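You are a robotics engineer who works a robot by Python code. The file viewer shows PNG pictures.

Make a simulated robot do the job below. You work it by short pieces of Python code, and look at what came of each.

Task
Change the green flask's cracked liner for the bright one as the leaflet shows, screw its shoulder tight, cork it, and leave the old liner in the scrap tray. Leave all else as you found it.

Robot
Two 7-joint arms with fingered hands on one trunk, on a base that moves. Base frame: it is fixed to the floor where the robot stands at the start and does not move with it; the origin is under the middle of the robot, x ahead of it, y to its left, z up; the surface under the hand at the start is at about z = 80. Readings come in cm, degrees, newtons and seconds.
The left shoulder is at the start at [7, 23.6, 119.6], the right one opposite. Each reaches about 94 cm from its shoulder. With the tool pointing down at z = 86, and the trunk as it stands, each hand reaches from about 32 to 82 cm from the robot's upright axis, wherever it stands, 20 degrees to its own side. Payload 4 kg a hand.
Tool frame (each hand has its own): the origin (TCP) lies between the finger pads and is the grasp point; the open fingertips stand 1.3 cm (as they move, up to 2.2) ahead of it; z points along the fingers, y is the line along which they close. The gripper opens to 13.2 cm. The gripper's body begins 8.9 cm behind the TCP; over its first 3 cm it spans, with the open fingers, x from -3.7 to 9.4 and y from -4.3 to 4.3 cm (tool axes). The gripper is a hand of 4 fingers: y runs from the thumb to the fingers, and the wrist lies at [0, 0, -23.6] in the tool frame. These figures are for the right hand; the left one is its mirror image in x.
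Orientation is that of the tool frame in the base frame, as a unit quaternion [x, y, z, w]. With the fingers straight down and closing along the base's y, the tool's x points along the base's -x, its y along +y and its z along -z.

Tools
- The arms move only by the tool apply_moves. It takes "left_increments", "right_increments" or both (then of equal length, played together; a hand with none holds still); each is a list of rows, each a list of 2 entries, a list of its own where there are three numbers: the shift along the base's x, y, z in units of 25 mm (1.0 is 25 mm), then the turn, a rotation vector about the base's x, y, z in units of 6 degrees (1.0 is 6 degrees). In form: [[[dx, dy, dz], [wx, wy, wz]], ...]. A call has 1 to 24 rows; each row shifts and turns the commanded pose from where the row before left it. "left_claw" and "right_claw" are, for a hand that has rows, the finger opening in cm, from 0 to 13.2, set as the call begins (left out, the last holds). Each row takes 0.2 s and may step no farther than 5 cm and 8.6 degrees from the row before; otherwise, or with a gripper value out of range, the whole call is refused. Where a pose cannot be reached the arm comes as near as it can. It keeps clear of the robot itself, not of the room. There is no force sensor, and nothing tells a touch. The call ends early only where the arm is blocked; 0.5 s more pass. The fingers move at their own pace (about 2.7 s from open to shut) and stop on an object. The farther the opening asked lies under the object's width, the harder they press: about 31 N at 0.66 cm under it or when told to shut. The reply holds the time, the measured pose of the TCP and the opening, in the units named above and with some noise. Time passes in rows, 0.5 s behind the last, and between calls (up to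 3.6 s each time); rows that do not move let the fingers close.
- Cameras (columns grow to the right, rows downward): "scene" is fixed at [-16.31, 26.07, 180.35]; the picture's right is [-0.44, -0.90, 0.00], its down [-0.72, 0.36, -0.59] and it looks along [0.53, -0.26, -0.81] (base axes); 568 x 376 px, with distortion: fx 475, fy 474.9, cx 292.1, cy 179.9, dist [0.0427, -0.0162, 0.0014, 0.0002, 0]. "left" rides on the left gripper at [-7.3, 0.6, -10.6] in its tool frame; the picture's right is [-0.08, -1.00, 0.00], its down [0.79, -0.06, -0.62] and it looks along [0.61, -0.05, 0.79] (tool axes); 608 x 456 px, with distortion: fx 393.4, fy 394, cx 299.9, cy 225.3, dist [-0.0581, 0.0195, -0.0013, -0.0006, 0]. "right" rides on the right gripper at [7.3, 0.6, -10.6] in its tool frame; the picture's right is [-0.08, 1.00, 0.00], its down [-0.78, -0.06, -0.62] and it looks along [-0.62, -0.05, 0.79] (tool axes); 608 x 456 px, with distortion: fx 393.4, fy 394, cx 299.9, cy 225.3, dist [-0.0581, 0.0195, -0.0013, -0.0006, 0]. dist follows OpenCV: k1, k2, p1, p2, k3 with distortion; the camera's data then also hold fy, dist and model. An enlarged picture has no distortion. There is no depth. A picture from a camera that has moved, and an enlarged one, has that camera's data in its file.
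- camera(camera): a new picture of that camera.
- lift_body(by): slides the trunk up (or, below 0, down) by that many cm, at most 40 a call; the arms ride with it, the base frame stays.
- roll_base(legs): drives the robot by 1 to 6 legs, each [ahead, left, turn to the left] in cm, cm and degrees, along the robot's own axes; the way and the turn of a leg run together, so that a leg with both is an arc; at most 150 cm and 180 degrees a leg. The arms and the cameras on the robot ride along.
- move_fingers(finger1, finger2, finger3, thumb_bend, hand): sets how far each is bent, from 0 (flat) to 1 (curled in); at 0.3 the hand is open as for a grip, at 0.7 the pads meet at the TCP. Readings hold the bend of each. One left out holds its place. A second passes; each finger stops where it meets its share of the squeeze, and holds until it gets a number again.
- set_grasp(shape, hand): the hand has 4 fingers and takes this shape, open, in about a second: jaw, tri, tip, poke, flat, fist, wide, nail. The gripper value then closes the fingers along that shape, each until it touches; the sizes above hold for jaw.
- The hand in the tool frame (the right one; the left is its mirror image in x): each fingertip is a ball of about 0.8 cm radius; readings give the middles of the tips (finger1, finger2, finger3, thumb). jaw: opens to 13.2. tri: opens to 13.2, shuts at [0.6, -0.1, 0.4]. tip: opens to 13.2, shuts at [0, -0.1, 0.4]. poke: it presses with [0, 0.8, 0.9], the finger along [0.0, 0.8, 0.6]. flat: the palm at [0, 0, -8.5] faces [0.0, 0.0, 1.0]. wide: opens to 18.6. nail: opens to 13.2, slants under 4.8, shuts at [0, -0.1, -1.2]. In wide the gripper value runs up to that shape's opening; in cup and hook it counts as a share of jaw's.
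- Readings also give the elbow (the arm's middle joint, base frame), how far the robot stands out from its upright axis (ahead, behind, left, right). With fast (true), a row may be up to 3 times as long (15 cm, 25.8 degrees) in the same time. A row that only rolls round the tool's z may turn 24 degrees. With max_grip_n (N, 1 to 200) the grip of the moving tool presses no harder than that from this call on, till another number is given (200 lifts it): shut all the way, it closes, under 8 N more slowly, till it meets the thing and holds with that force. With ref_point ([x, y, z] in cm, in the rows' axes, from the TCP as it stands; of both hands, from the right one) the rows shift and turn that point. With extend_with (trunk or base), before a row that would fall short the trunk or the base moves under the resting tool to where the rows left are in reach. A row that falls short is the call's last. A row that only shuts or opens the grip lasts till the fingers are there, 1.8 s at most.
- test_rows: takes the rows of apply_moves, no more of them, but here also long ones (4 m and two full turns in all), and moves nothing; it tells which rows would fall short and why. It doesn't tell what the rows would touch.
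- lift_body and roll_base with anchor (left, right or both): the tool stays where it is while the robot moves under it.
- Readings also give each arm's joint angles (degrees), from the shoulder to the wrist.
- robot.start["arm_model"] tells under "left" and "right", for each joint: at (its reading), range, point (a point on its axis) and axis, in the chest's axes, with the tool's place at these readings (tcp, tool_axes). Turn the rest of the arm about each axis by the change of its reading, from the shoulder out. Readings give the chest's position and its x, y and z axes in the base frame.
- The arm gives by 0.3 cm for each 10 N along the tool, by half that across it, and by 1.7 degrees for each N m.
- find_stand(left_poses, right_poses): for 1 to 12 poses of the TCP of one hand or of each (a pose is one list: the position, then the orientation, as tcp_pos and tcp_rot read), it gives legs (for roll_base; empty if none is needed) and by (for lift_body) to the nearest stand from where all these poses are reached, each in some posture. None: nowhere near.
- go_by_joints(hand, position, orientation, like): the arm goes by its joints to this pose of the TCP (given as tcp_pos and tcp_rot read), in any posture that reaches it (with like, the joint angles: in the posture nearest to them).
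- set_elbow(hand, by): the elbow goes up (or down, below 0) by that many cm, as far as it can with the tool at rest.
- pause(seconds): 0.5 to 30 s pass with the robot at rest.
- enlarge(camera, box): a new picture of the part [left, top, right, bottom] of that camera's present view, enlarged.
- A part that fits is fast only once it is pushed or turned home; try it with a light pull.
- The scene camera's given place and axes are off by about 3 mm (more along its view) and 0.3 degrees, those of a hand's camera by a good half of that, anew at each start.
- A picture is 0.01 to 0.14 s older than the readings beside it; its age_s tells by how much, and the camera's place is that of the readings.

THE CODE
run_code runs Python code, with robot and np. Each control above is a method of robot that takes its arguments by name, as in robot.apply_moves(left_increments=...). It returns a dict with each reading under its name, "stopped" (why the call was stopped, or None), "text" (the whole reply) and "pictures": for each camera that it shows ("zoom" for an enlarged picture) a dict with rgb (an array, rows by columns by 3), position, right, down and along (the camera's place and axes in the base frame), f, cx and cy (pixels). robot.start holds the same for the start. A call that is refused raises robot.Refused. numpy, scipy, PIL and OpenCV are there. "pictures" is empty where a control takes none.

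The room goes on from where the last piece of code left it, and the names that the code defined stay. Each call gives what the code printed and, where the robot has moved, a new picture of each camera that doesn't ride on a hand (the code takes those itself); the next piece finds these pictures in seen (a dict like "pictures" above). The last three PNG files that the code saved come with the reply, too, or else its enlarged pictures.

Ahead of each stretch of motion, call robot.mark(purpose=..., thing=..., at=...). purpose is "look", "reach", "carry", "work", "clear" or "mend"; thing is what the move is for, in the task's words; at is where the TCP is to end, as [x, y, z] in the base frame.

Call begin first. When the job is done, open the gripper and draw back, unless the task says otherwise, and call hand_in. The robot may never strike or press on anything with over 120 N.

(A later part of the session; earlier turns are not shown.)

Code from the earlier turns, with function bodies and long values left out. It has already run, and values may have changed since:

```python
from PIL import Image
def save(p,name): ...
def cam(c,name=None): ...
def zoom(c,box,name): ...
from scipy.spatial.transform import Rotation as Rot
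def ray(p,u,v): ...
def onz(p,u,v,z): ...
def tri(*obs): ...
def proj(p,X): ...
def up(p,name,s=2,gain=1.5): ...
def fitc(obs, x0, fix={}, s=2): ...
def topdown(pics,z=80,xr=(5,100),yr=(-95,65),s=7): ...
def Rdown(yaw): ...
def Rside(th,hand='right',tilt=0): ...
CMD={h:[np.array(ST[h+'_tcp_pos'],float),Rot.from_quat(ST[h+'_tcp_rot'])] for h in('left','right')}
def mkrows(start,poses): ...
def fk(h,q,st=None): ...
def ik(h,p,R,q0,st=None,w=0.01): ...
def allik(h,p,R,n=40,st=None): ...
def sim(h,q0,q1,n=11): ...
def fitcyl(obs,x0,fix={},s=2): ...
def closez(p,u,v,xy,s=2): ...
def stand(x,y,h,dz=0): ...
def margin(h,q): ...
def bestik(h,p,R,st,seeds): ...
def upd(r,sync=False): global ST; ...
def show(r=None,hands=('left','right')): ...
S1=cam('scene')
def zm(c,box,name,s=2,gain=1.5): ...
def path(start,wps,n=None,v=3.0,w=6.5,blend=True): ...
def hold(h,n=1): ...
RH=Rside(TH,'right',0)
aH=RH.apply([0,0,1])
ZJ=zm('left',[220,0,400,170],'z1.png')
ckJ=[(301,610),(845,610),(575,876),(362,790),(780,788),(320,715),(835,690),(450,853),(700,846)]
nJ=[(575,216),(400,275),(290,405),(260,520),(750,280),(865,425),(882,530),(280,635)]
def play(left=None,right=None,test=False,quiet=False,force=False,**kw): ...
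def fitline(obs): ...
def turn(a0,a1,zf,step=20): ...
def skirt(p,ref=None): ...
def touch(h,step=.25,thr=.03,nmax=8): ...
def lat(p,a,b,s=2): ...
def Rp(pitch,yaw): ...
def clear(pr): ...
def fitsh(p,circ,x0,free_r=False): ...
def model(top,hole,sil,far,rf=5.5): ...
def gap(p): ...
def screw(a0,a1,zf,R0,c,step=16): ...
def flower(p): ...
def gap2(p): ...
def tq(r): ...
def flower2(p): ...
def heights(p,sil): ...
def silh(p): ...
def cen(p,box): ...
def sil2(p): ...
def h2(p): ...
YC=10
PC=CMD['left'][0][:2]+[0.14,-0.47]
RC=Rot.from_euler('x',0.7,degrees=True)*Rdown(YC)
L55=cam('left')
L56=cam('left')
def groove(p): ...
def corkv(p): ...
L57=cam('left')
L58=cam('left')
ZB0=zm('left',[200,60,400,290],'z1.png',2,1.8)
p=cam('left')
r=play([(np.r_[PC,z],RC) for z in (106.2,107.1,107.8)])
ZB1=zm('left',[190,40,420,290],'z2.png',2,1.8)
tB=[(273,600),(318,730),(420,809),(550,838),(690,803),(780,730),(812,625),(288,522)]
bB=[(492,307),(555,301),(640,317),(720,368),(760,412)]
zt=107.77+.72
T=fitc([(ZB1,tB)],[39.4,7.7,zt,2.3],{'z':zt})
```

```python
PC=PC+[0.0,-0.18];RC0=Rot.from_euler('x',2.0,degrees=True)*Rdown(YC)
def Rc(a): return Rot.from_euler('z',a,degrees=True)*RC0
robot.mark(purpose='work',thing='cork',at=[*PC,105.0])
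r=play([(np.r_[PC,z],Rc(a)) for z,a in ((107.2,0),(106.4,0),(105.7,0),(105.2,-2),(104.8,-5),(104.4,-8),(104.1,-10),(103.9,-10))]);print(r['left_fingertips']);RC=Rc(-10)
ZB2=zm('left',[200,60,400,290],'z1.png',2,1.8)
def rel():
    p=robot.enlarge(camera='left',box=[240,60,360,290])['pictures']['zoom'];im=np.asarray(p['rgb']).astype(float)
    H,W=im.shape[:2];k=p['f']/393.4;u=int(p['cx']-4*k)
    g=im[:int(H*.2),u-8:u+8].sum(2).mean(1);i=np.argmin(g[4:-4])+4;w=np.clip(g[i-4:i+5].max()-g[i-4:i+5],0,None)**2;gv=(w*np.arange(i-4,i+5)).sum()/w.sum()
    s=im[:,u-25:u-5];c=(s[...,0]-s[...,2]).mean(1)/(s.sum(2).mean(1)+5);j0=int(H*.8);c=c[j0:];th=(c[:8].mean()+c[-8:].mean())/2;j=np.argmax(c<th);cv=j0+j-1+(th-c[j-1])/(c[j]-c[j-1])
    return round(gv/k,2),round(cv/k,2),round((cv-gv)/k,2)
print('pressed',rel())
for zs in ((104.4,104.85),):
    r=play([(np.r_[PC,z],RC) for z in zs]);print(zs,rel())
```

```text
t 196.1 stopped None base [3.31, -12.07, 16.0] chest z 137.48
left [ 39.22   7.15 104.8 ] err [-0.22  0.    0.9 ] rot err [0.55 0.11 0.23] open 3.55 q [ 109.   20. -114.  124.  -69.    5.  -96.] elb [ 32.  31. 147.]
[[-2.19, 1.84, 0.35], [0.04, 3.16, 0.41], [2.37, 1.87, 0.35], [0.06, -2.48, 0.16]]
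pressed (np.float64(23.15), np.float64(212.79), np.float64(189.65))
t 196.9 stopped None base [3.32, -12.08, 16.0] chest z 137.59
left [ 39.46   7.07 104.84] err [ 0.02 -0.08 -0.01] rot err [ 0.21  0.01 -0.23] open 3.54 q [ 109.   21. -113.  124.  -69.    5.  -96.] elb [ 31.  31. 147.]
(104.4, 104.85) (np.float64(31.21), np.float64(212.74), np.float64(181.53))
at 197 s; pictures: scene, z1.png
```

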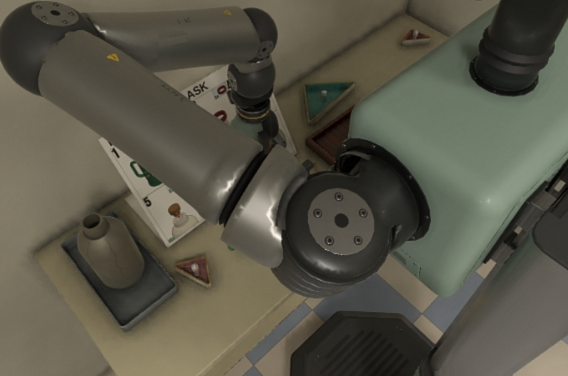

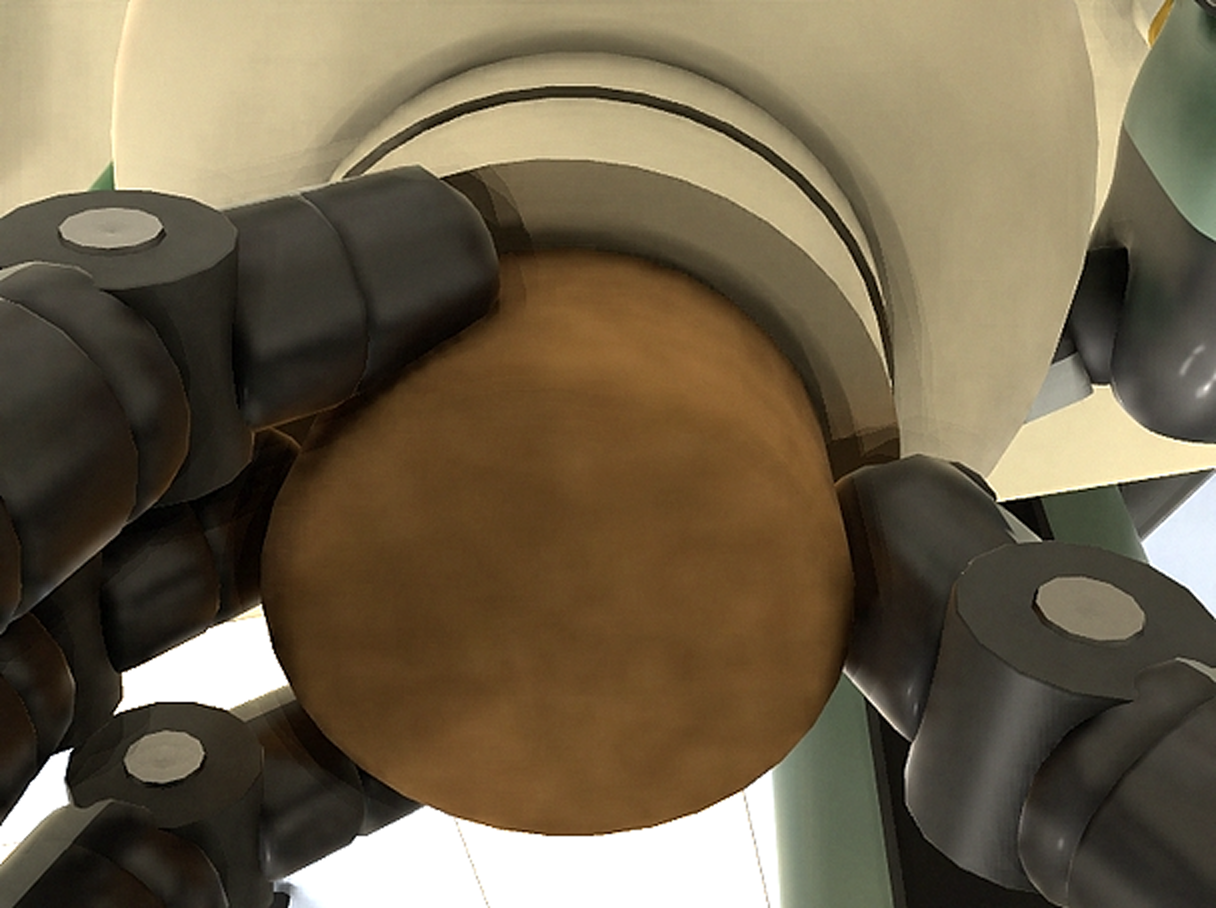

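```python
ZB3=zm('left',[200,60,400,290],'z1.png',2,1.8)
print(rel(),rel())
for z in (104.95,105.05):
    r=play([(np.r_[PC,z],RC)]);print(z,rel(),rel())
ZB4=zm('left',[200,60,400,290],'z2.png',2,1.8)
```

```text
(np.float64(31.21), np.float64(212.74), np.float64(181.53)) (np.float64(31.21), np.float64(212.75), np.float64(181.54))
t 197.2 stopped None base [3.32, -12.08, 16.0] chest z 137.61
left [ 39.34   7.22 105.01] err [-0.1   0.07  0.06] rot err [ 0.09 -0.11 -0.35] open 3.51 q [ 109.   21. -113.  124.  -69.    5.  -96.] elb [ 31.  31. 147.]
104.95 (np.float64(29.26), np.float64(212.33), np.float64(183.07)) (np.float64(29.26), np.float64(212.33), np.float64(183.07))
t 197.5 stopped None base [3.32, -12.07, 16.0] chest z 137.62
left [ 39.45   7.26 105.17] err [0.01 0.11 0.12] rot err [ 0.09  0.01 -0.23] open 3.51 q [ 109.   21. -113.  124.  -69.    5.  -96.] elb [ 31.  31. 147.]
105.05 (np.float64(27.23), np.float64(212.32), np.float64(185.09)) (np.float64(27.23), np.float64(212.32), np.float64(185.09))
at 198 s; pictures: scene, z1.png, z2.png
```

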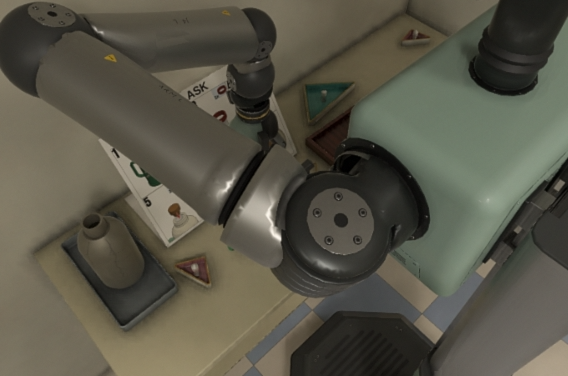

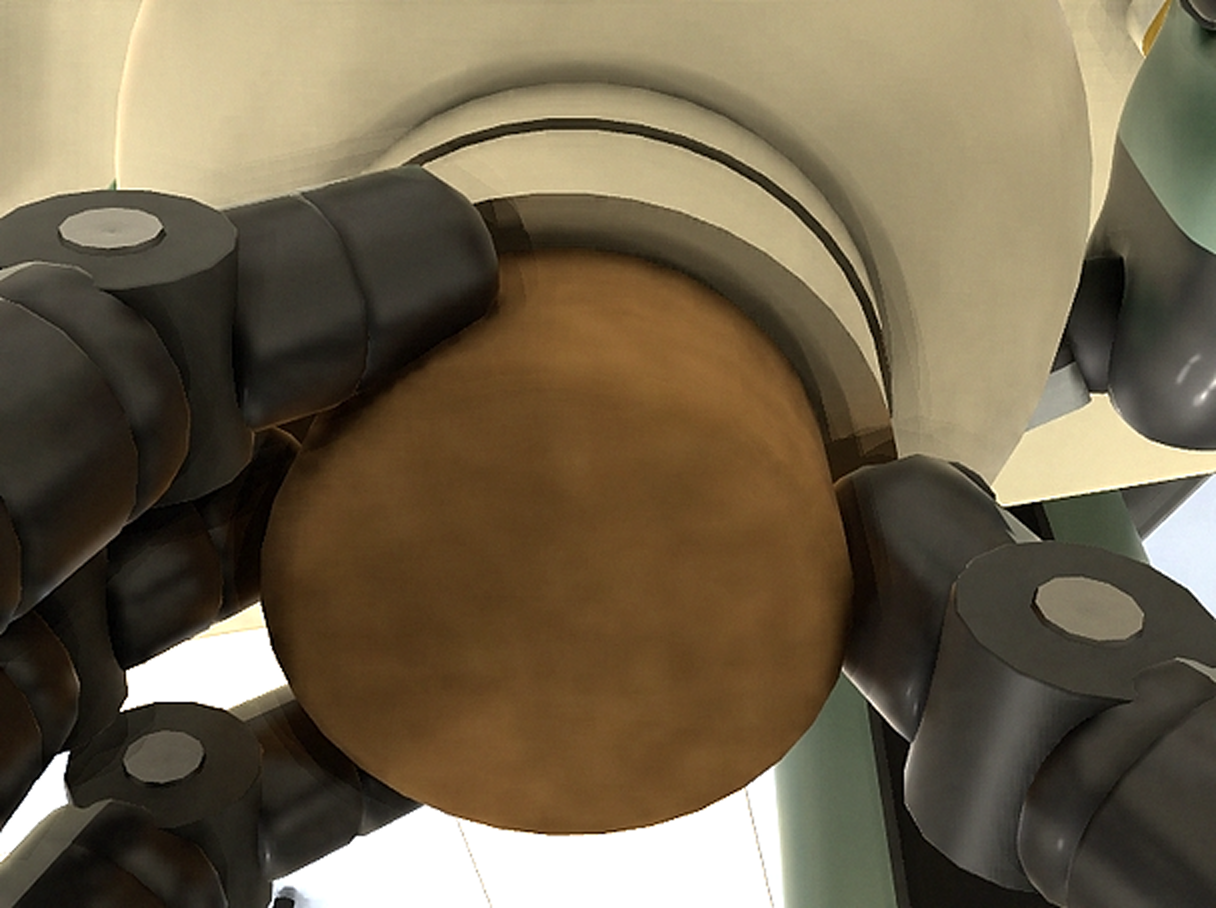

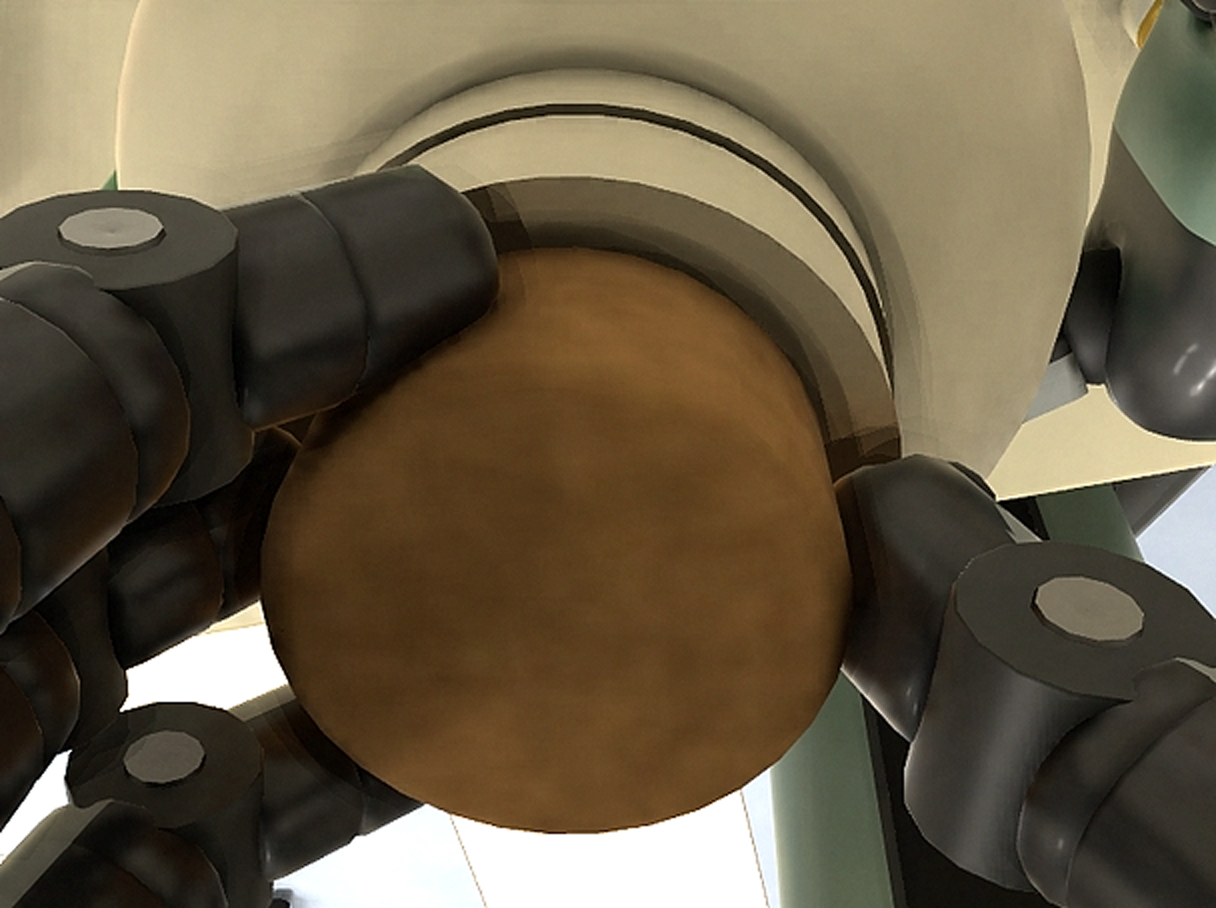

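```python
prev=rel()
for z in (105.15,105.25,105.35,105.45):
    r=play([(np.r_[PC,z],RC)],quiet=True);q=rel();print(z,'err',round(r['left_tcp_pos'][2]-z,2),'chest',r['chest position'],[float(x) for x in q],round(prev[0]-q[0],2))
    stall=prev[0]-q[0]<.4;prev=q
    if stall:break
ZB5=zm('left',[200,60,400,290],'z1.png',2,2.2)
```

```text
105.15 err 0.06 chest [3.58, -11.66, 137.62] [26.81, 212.32, 185.51] 0.42
105.25 err 0.05 chest [3.58, -11.66, 137.62] [25.8, 212.32, 186.52] 1.01
105.35 err -0.04 chest [3.58, -11.67, 137.62] [25.34, 212.32, 186.98] 0.46
105.45 err 0.03 chest [3.58, -11.67, 137.62] [24.98, 212.32, 187.34] 0.36
at 199 s; pictures: scene, z1.png
```

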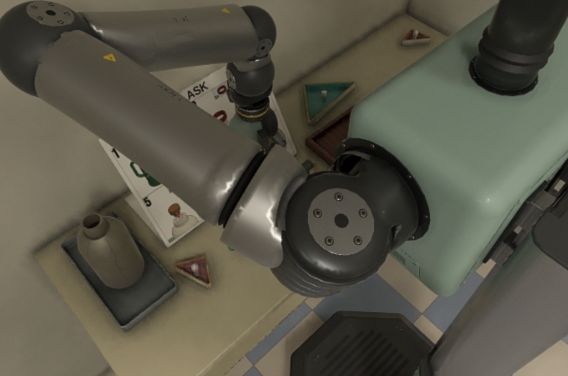

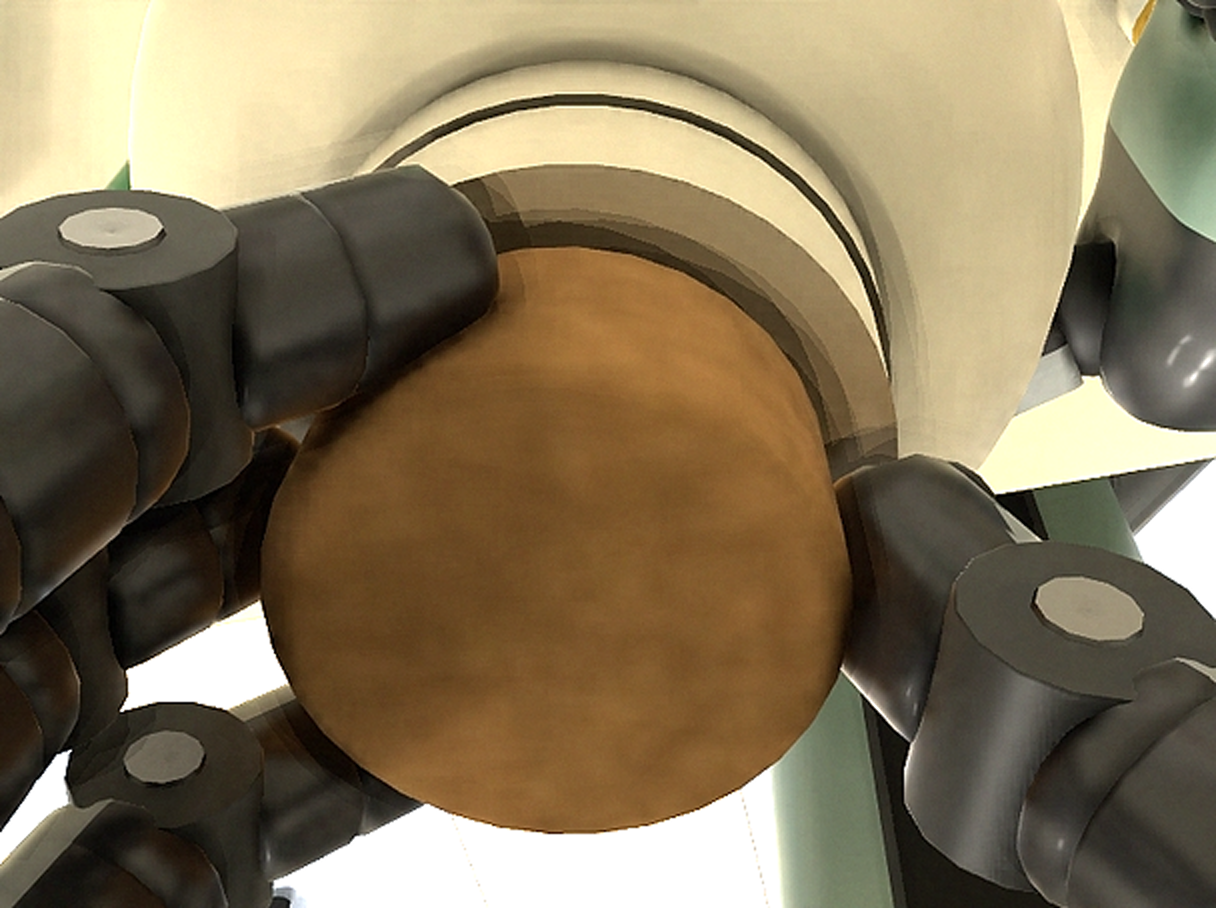

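```python
robot.mark(purpose='work',thing='cork',at=[*PC,104.8])
r=play([(np.r_[PC,z],RC) for z in (105.0,104.7,104.55,104.75)]);print(rel())
robot.mark(purpose='clear',thing='cork',at=[39.3,7.6,112.2])
r=play(hold('left'),left_claw=8.0,quiet=True);assert r['left_opening']>7
r=play(path(CMD['left'],[([*PC,107.5],RC),([39.26,7.57,112.2],Rdown(16))],n=6))
ZJ2=zm('left',[220,0,400,170],'z1.png');up(ZJ,'z2.png')
```

```text
t 200.3 stopped None base [3.31, -12.07, 16.0] chest z 137.63
left [ 39.51   7.22 104.85] err [0.07 0.07 0.1 ] rot err [ 0.21 -0.11 -0.23] open 3.51 q [ 109.   21. -113.  124.  -69.    5.  -96.] elb [ 32.  31. 147.]
(np.float64(30.2), np.float64(212.75), np.float64(182.55))
t 203.8 stopped None base [3.31, -12.07, 16.0] chest z 137.47
left [ 39.33   7.61 112.28] err [0.07 0.04 0.08] rot err [ 0.1   0.13 -0.13] open 8.01 q [ 119.   25. -110.  127.  -69.   17.  -80.] elb [ 28.  33. 153.]
at 204 s; pictures: scene, z1.png, z2.png
```

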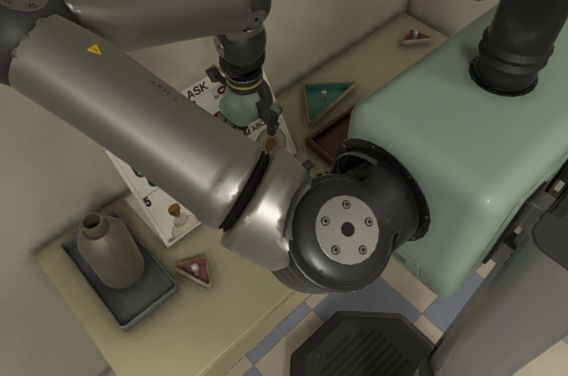

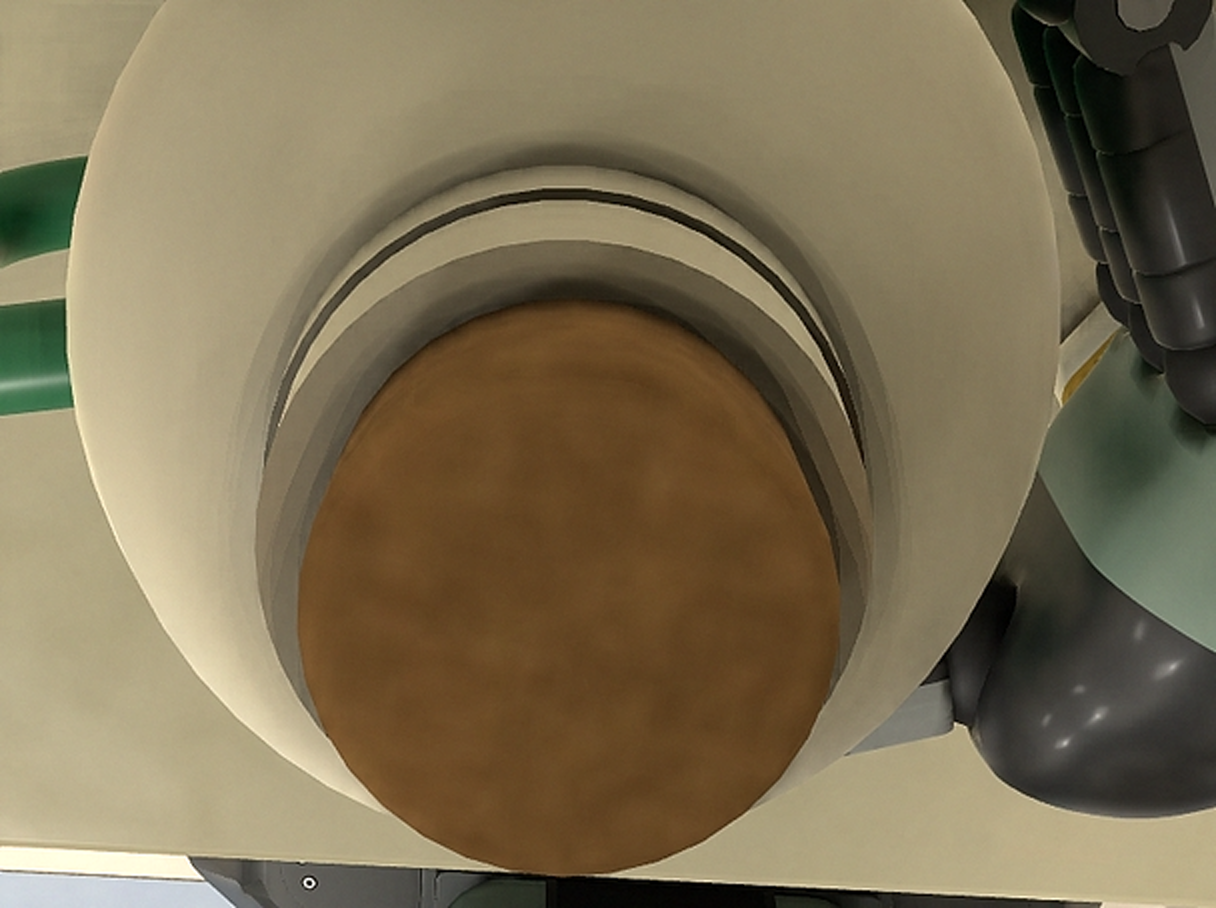

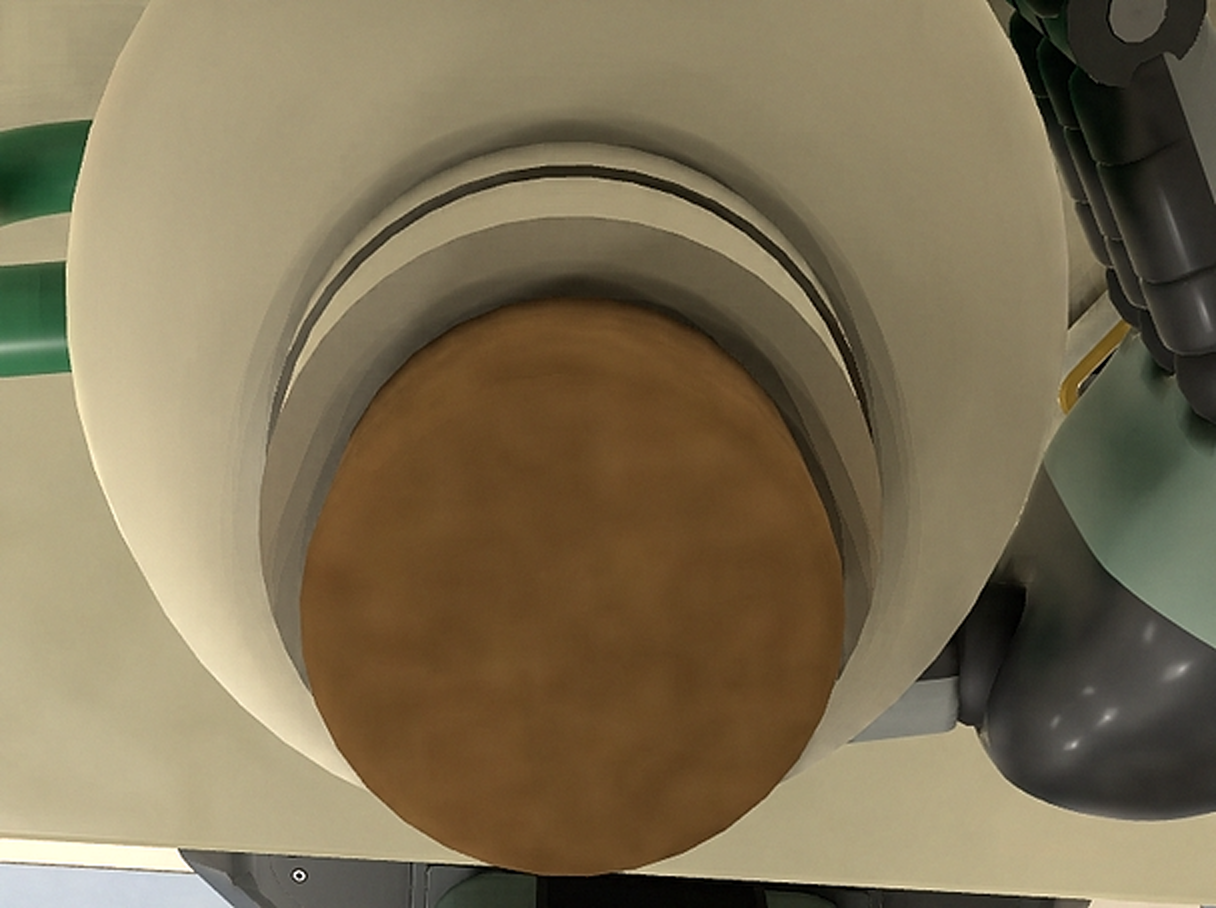

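```python
robot.mark(purpose='clear',thing='green flask',at=[38,-14,106])
r=play(None,hold('right'),right_claw=13.2,quiet=True);print(r['right_opening']);assert r['right_opening']>12.5
p0=CMD['right'][0].copy()
pr=path(CMD['right'],[(p0-9*aH+[0,0,1],RH),([38,-14,106],RH)],v=3.2)
pl=path(CMD['left'],[([39,13,124],Rdown(16))],n=len(pr))
r=play(pl,pr,left_claw=13.2)
RF=cam('right');LF=cam('left');SF=cam('scene');up(RF,'right.png',2,1.2);up(SF,'scene.png');up(LF,'left.png',1,1.4)
```

```text
13.1
t 208.0 stopped None base [3.31, -12.07, 16.0] chest z 137.54
left [ 39.05  13.   124.09] err [0.05 0.   0.09] rot err [ 0.1   0.13 -0.26] open 13.17 q [ 139.   33. -114.  125.  -71.   36.  -91.] elb [ 19.  35. 160.]
right [ 37.96 -13.77 105.81] err [-0.04  0.23 -0.19] rot err [-0.11  0.12 -0.16] open 13.1 q [  47.   79. -117.  126.   30.   32.  129.] elb [ 31. -63. 130.]
at 208 s; pictures: scene, right.png, scene.png, left.png
```

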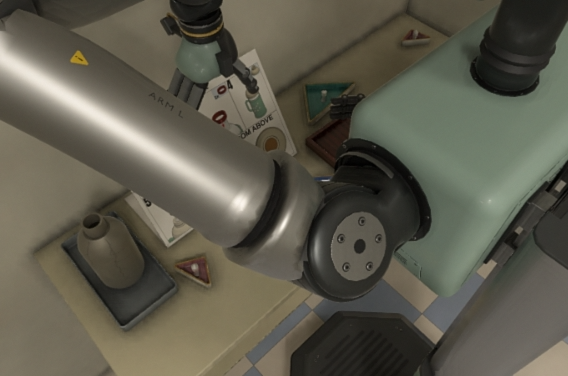

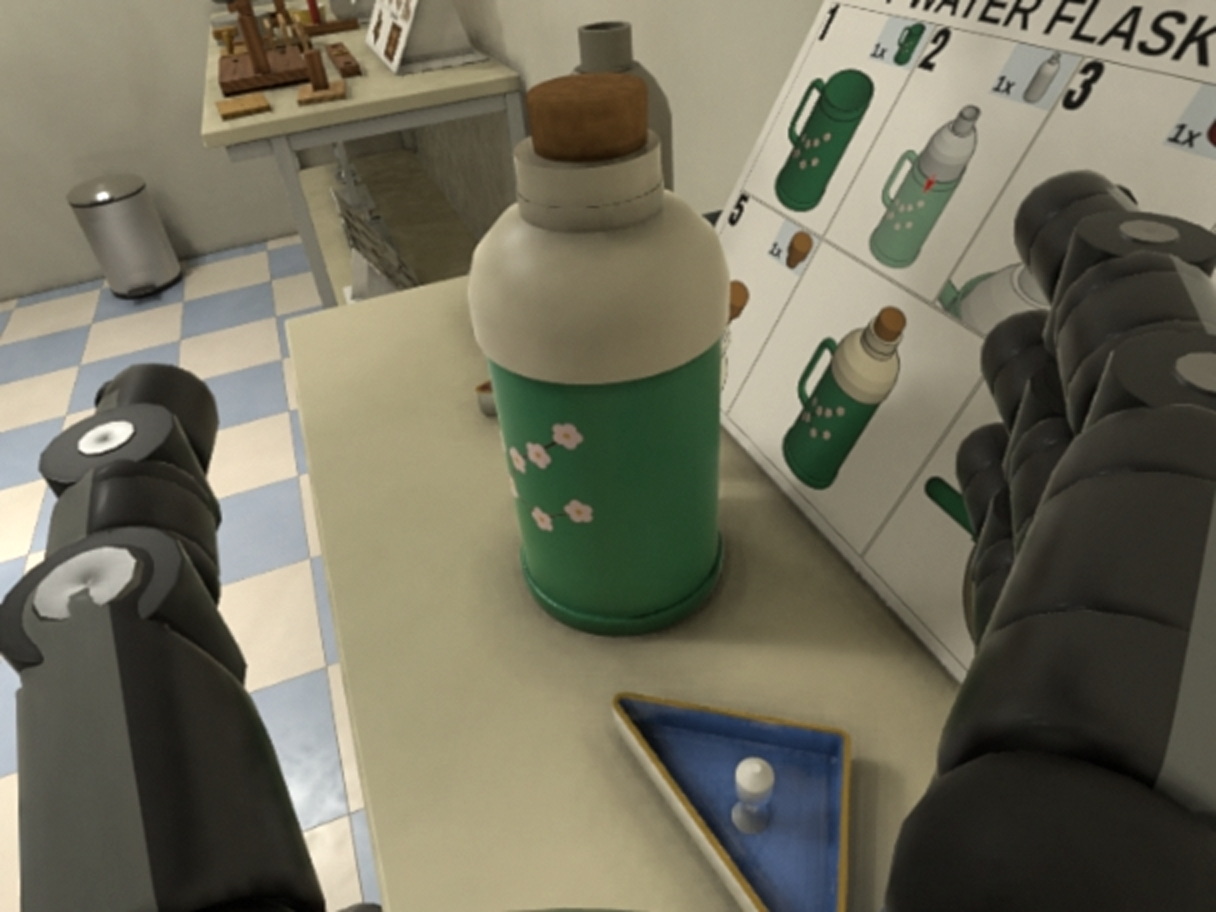

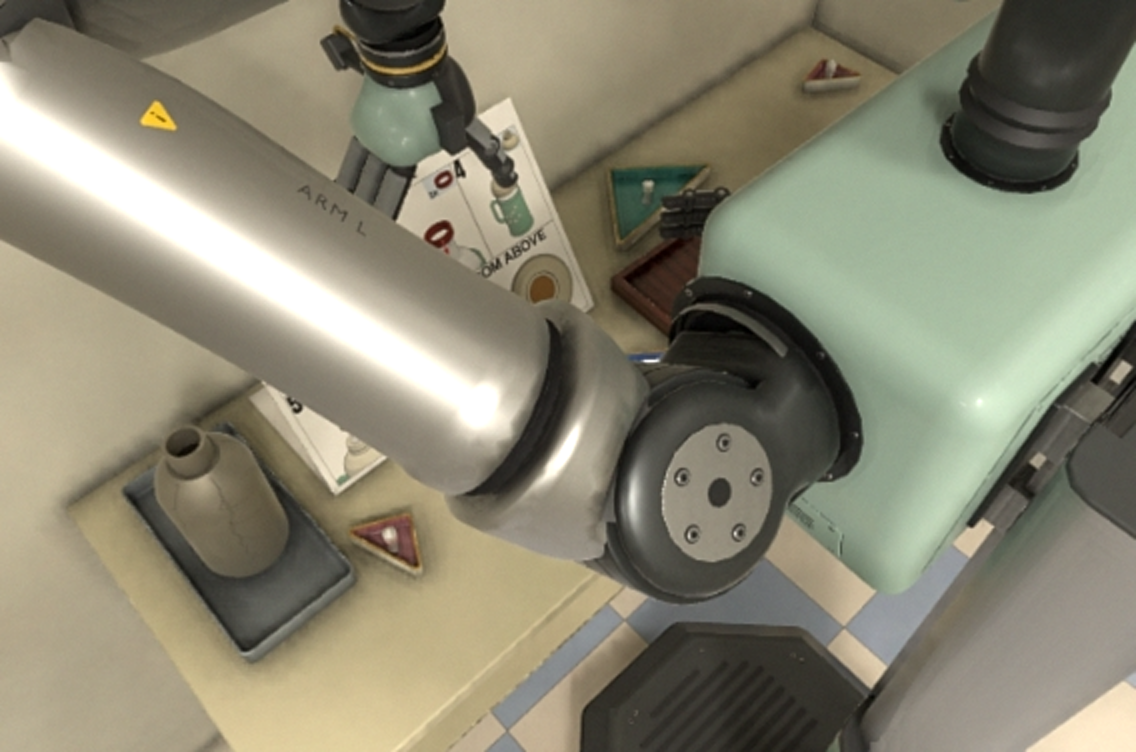

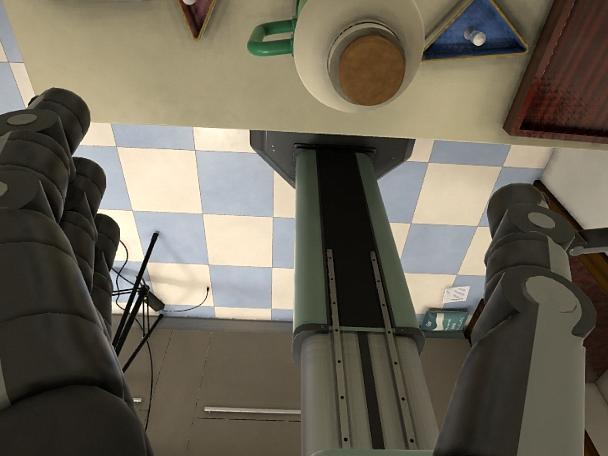

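```python
zm('right',[225,20,375,135],'z1.png',2,1.3)
print('blue knob',onz(RF,755/2,775/2,83.48),'was [42.93 -8.52]')
print('flask base',fitc([(RF,[(522,565),(545,610),(615,636),(690,612),(723,555)])],[39,7.5,80,5.8],{'z':80})[0],'was [39.26 8.22] by the same camera')
Image.fromarray(np.clip(np.hstack([S1['rgb'],SF['rgb']])*1.4,0,255).astype(np.uint8)).save('z2.png')
```

```text
blue knob [42.98 -8.48 83.48] was [42.93 -8.52]
flask base [39.2   8.03 80.    5.88] was [39.26 8.22] by the same camera
at 208 s; pictures: z1.png, z2.png
```

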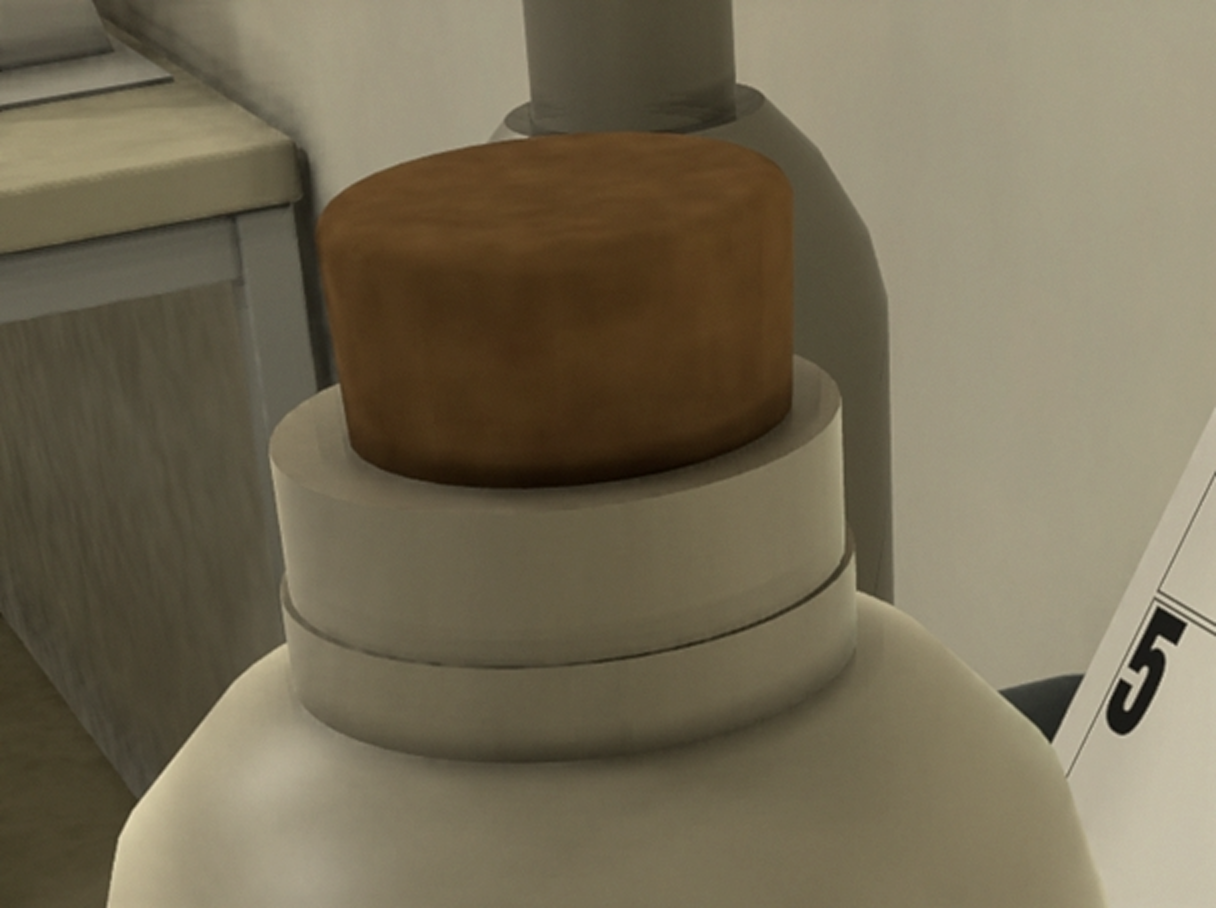

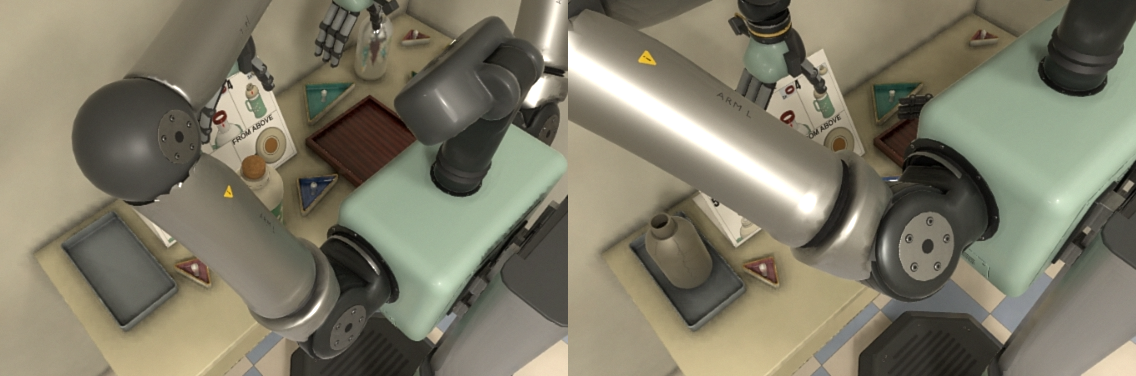

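Request:
hand_in()

```text
Handed in.
```

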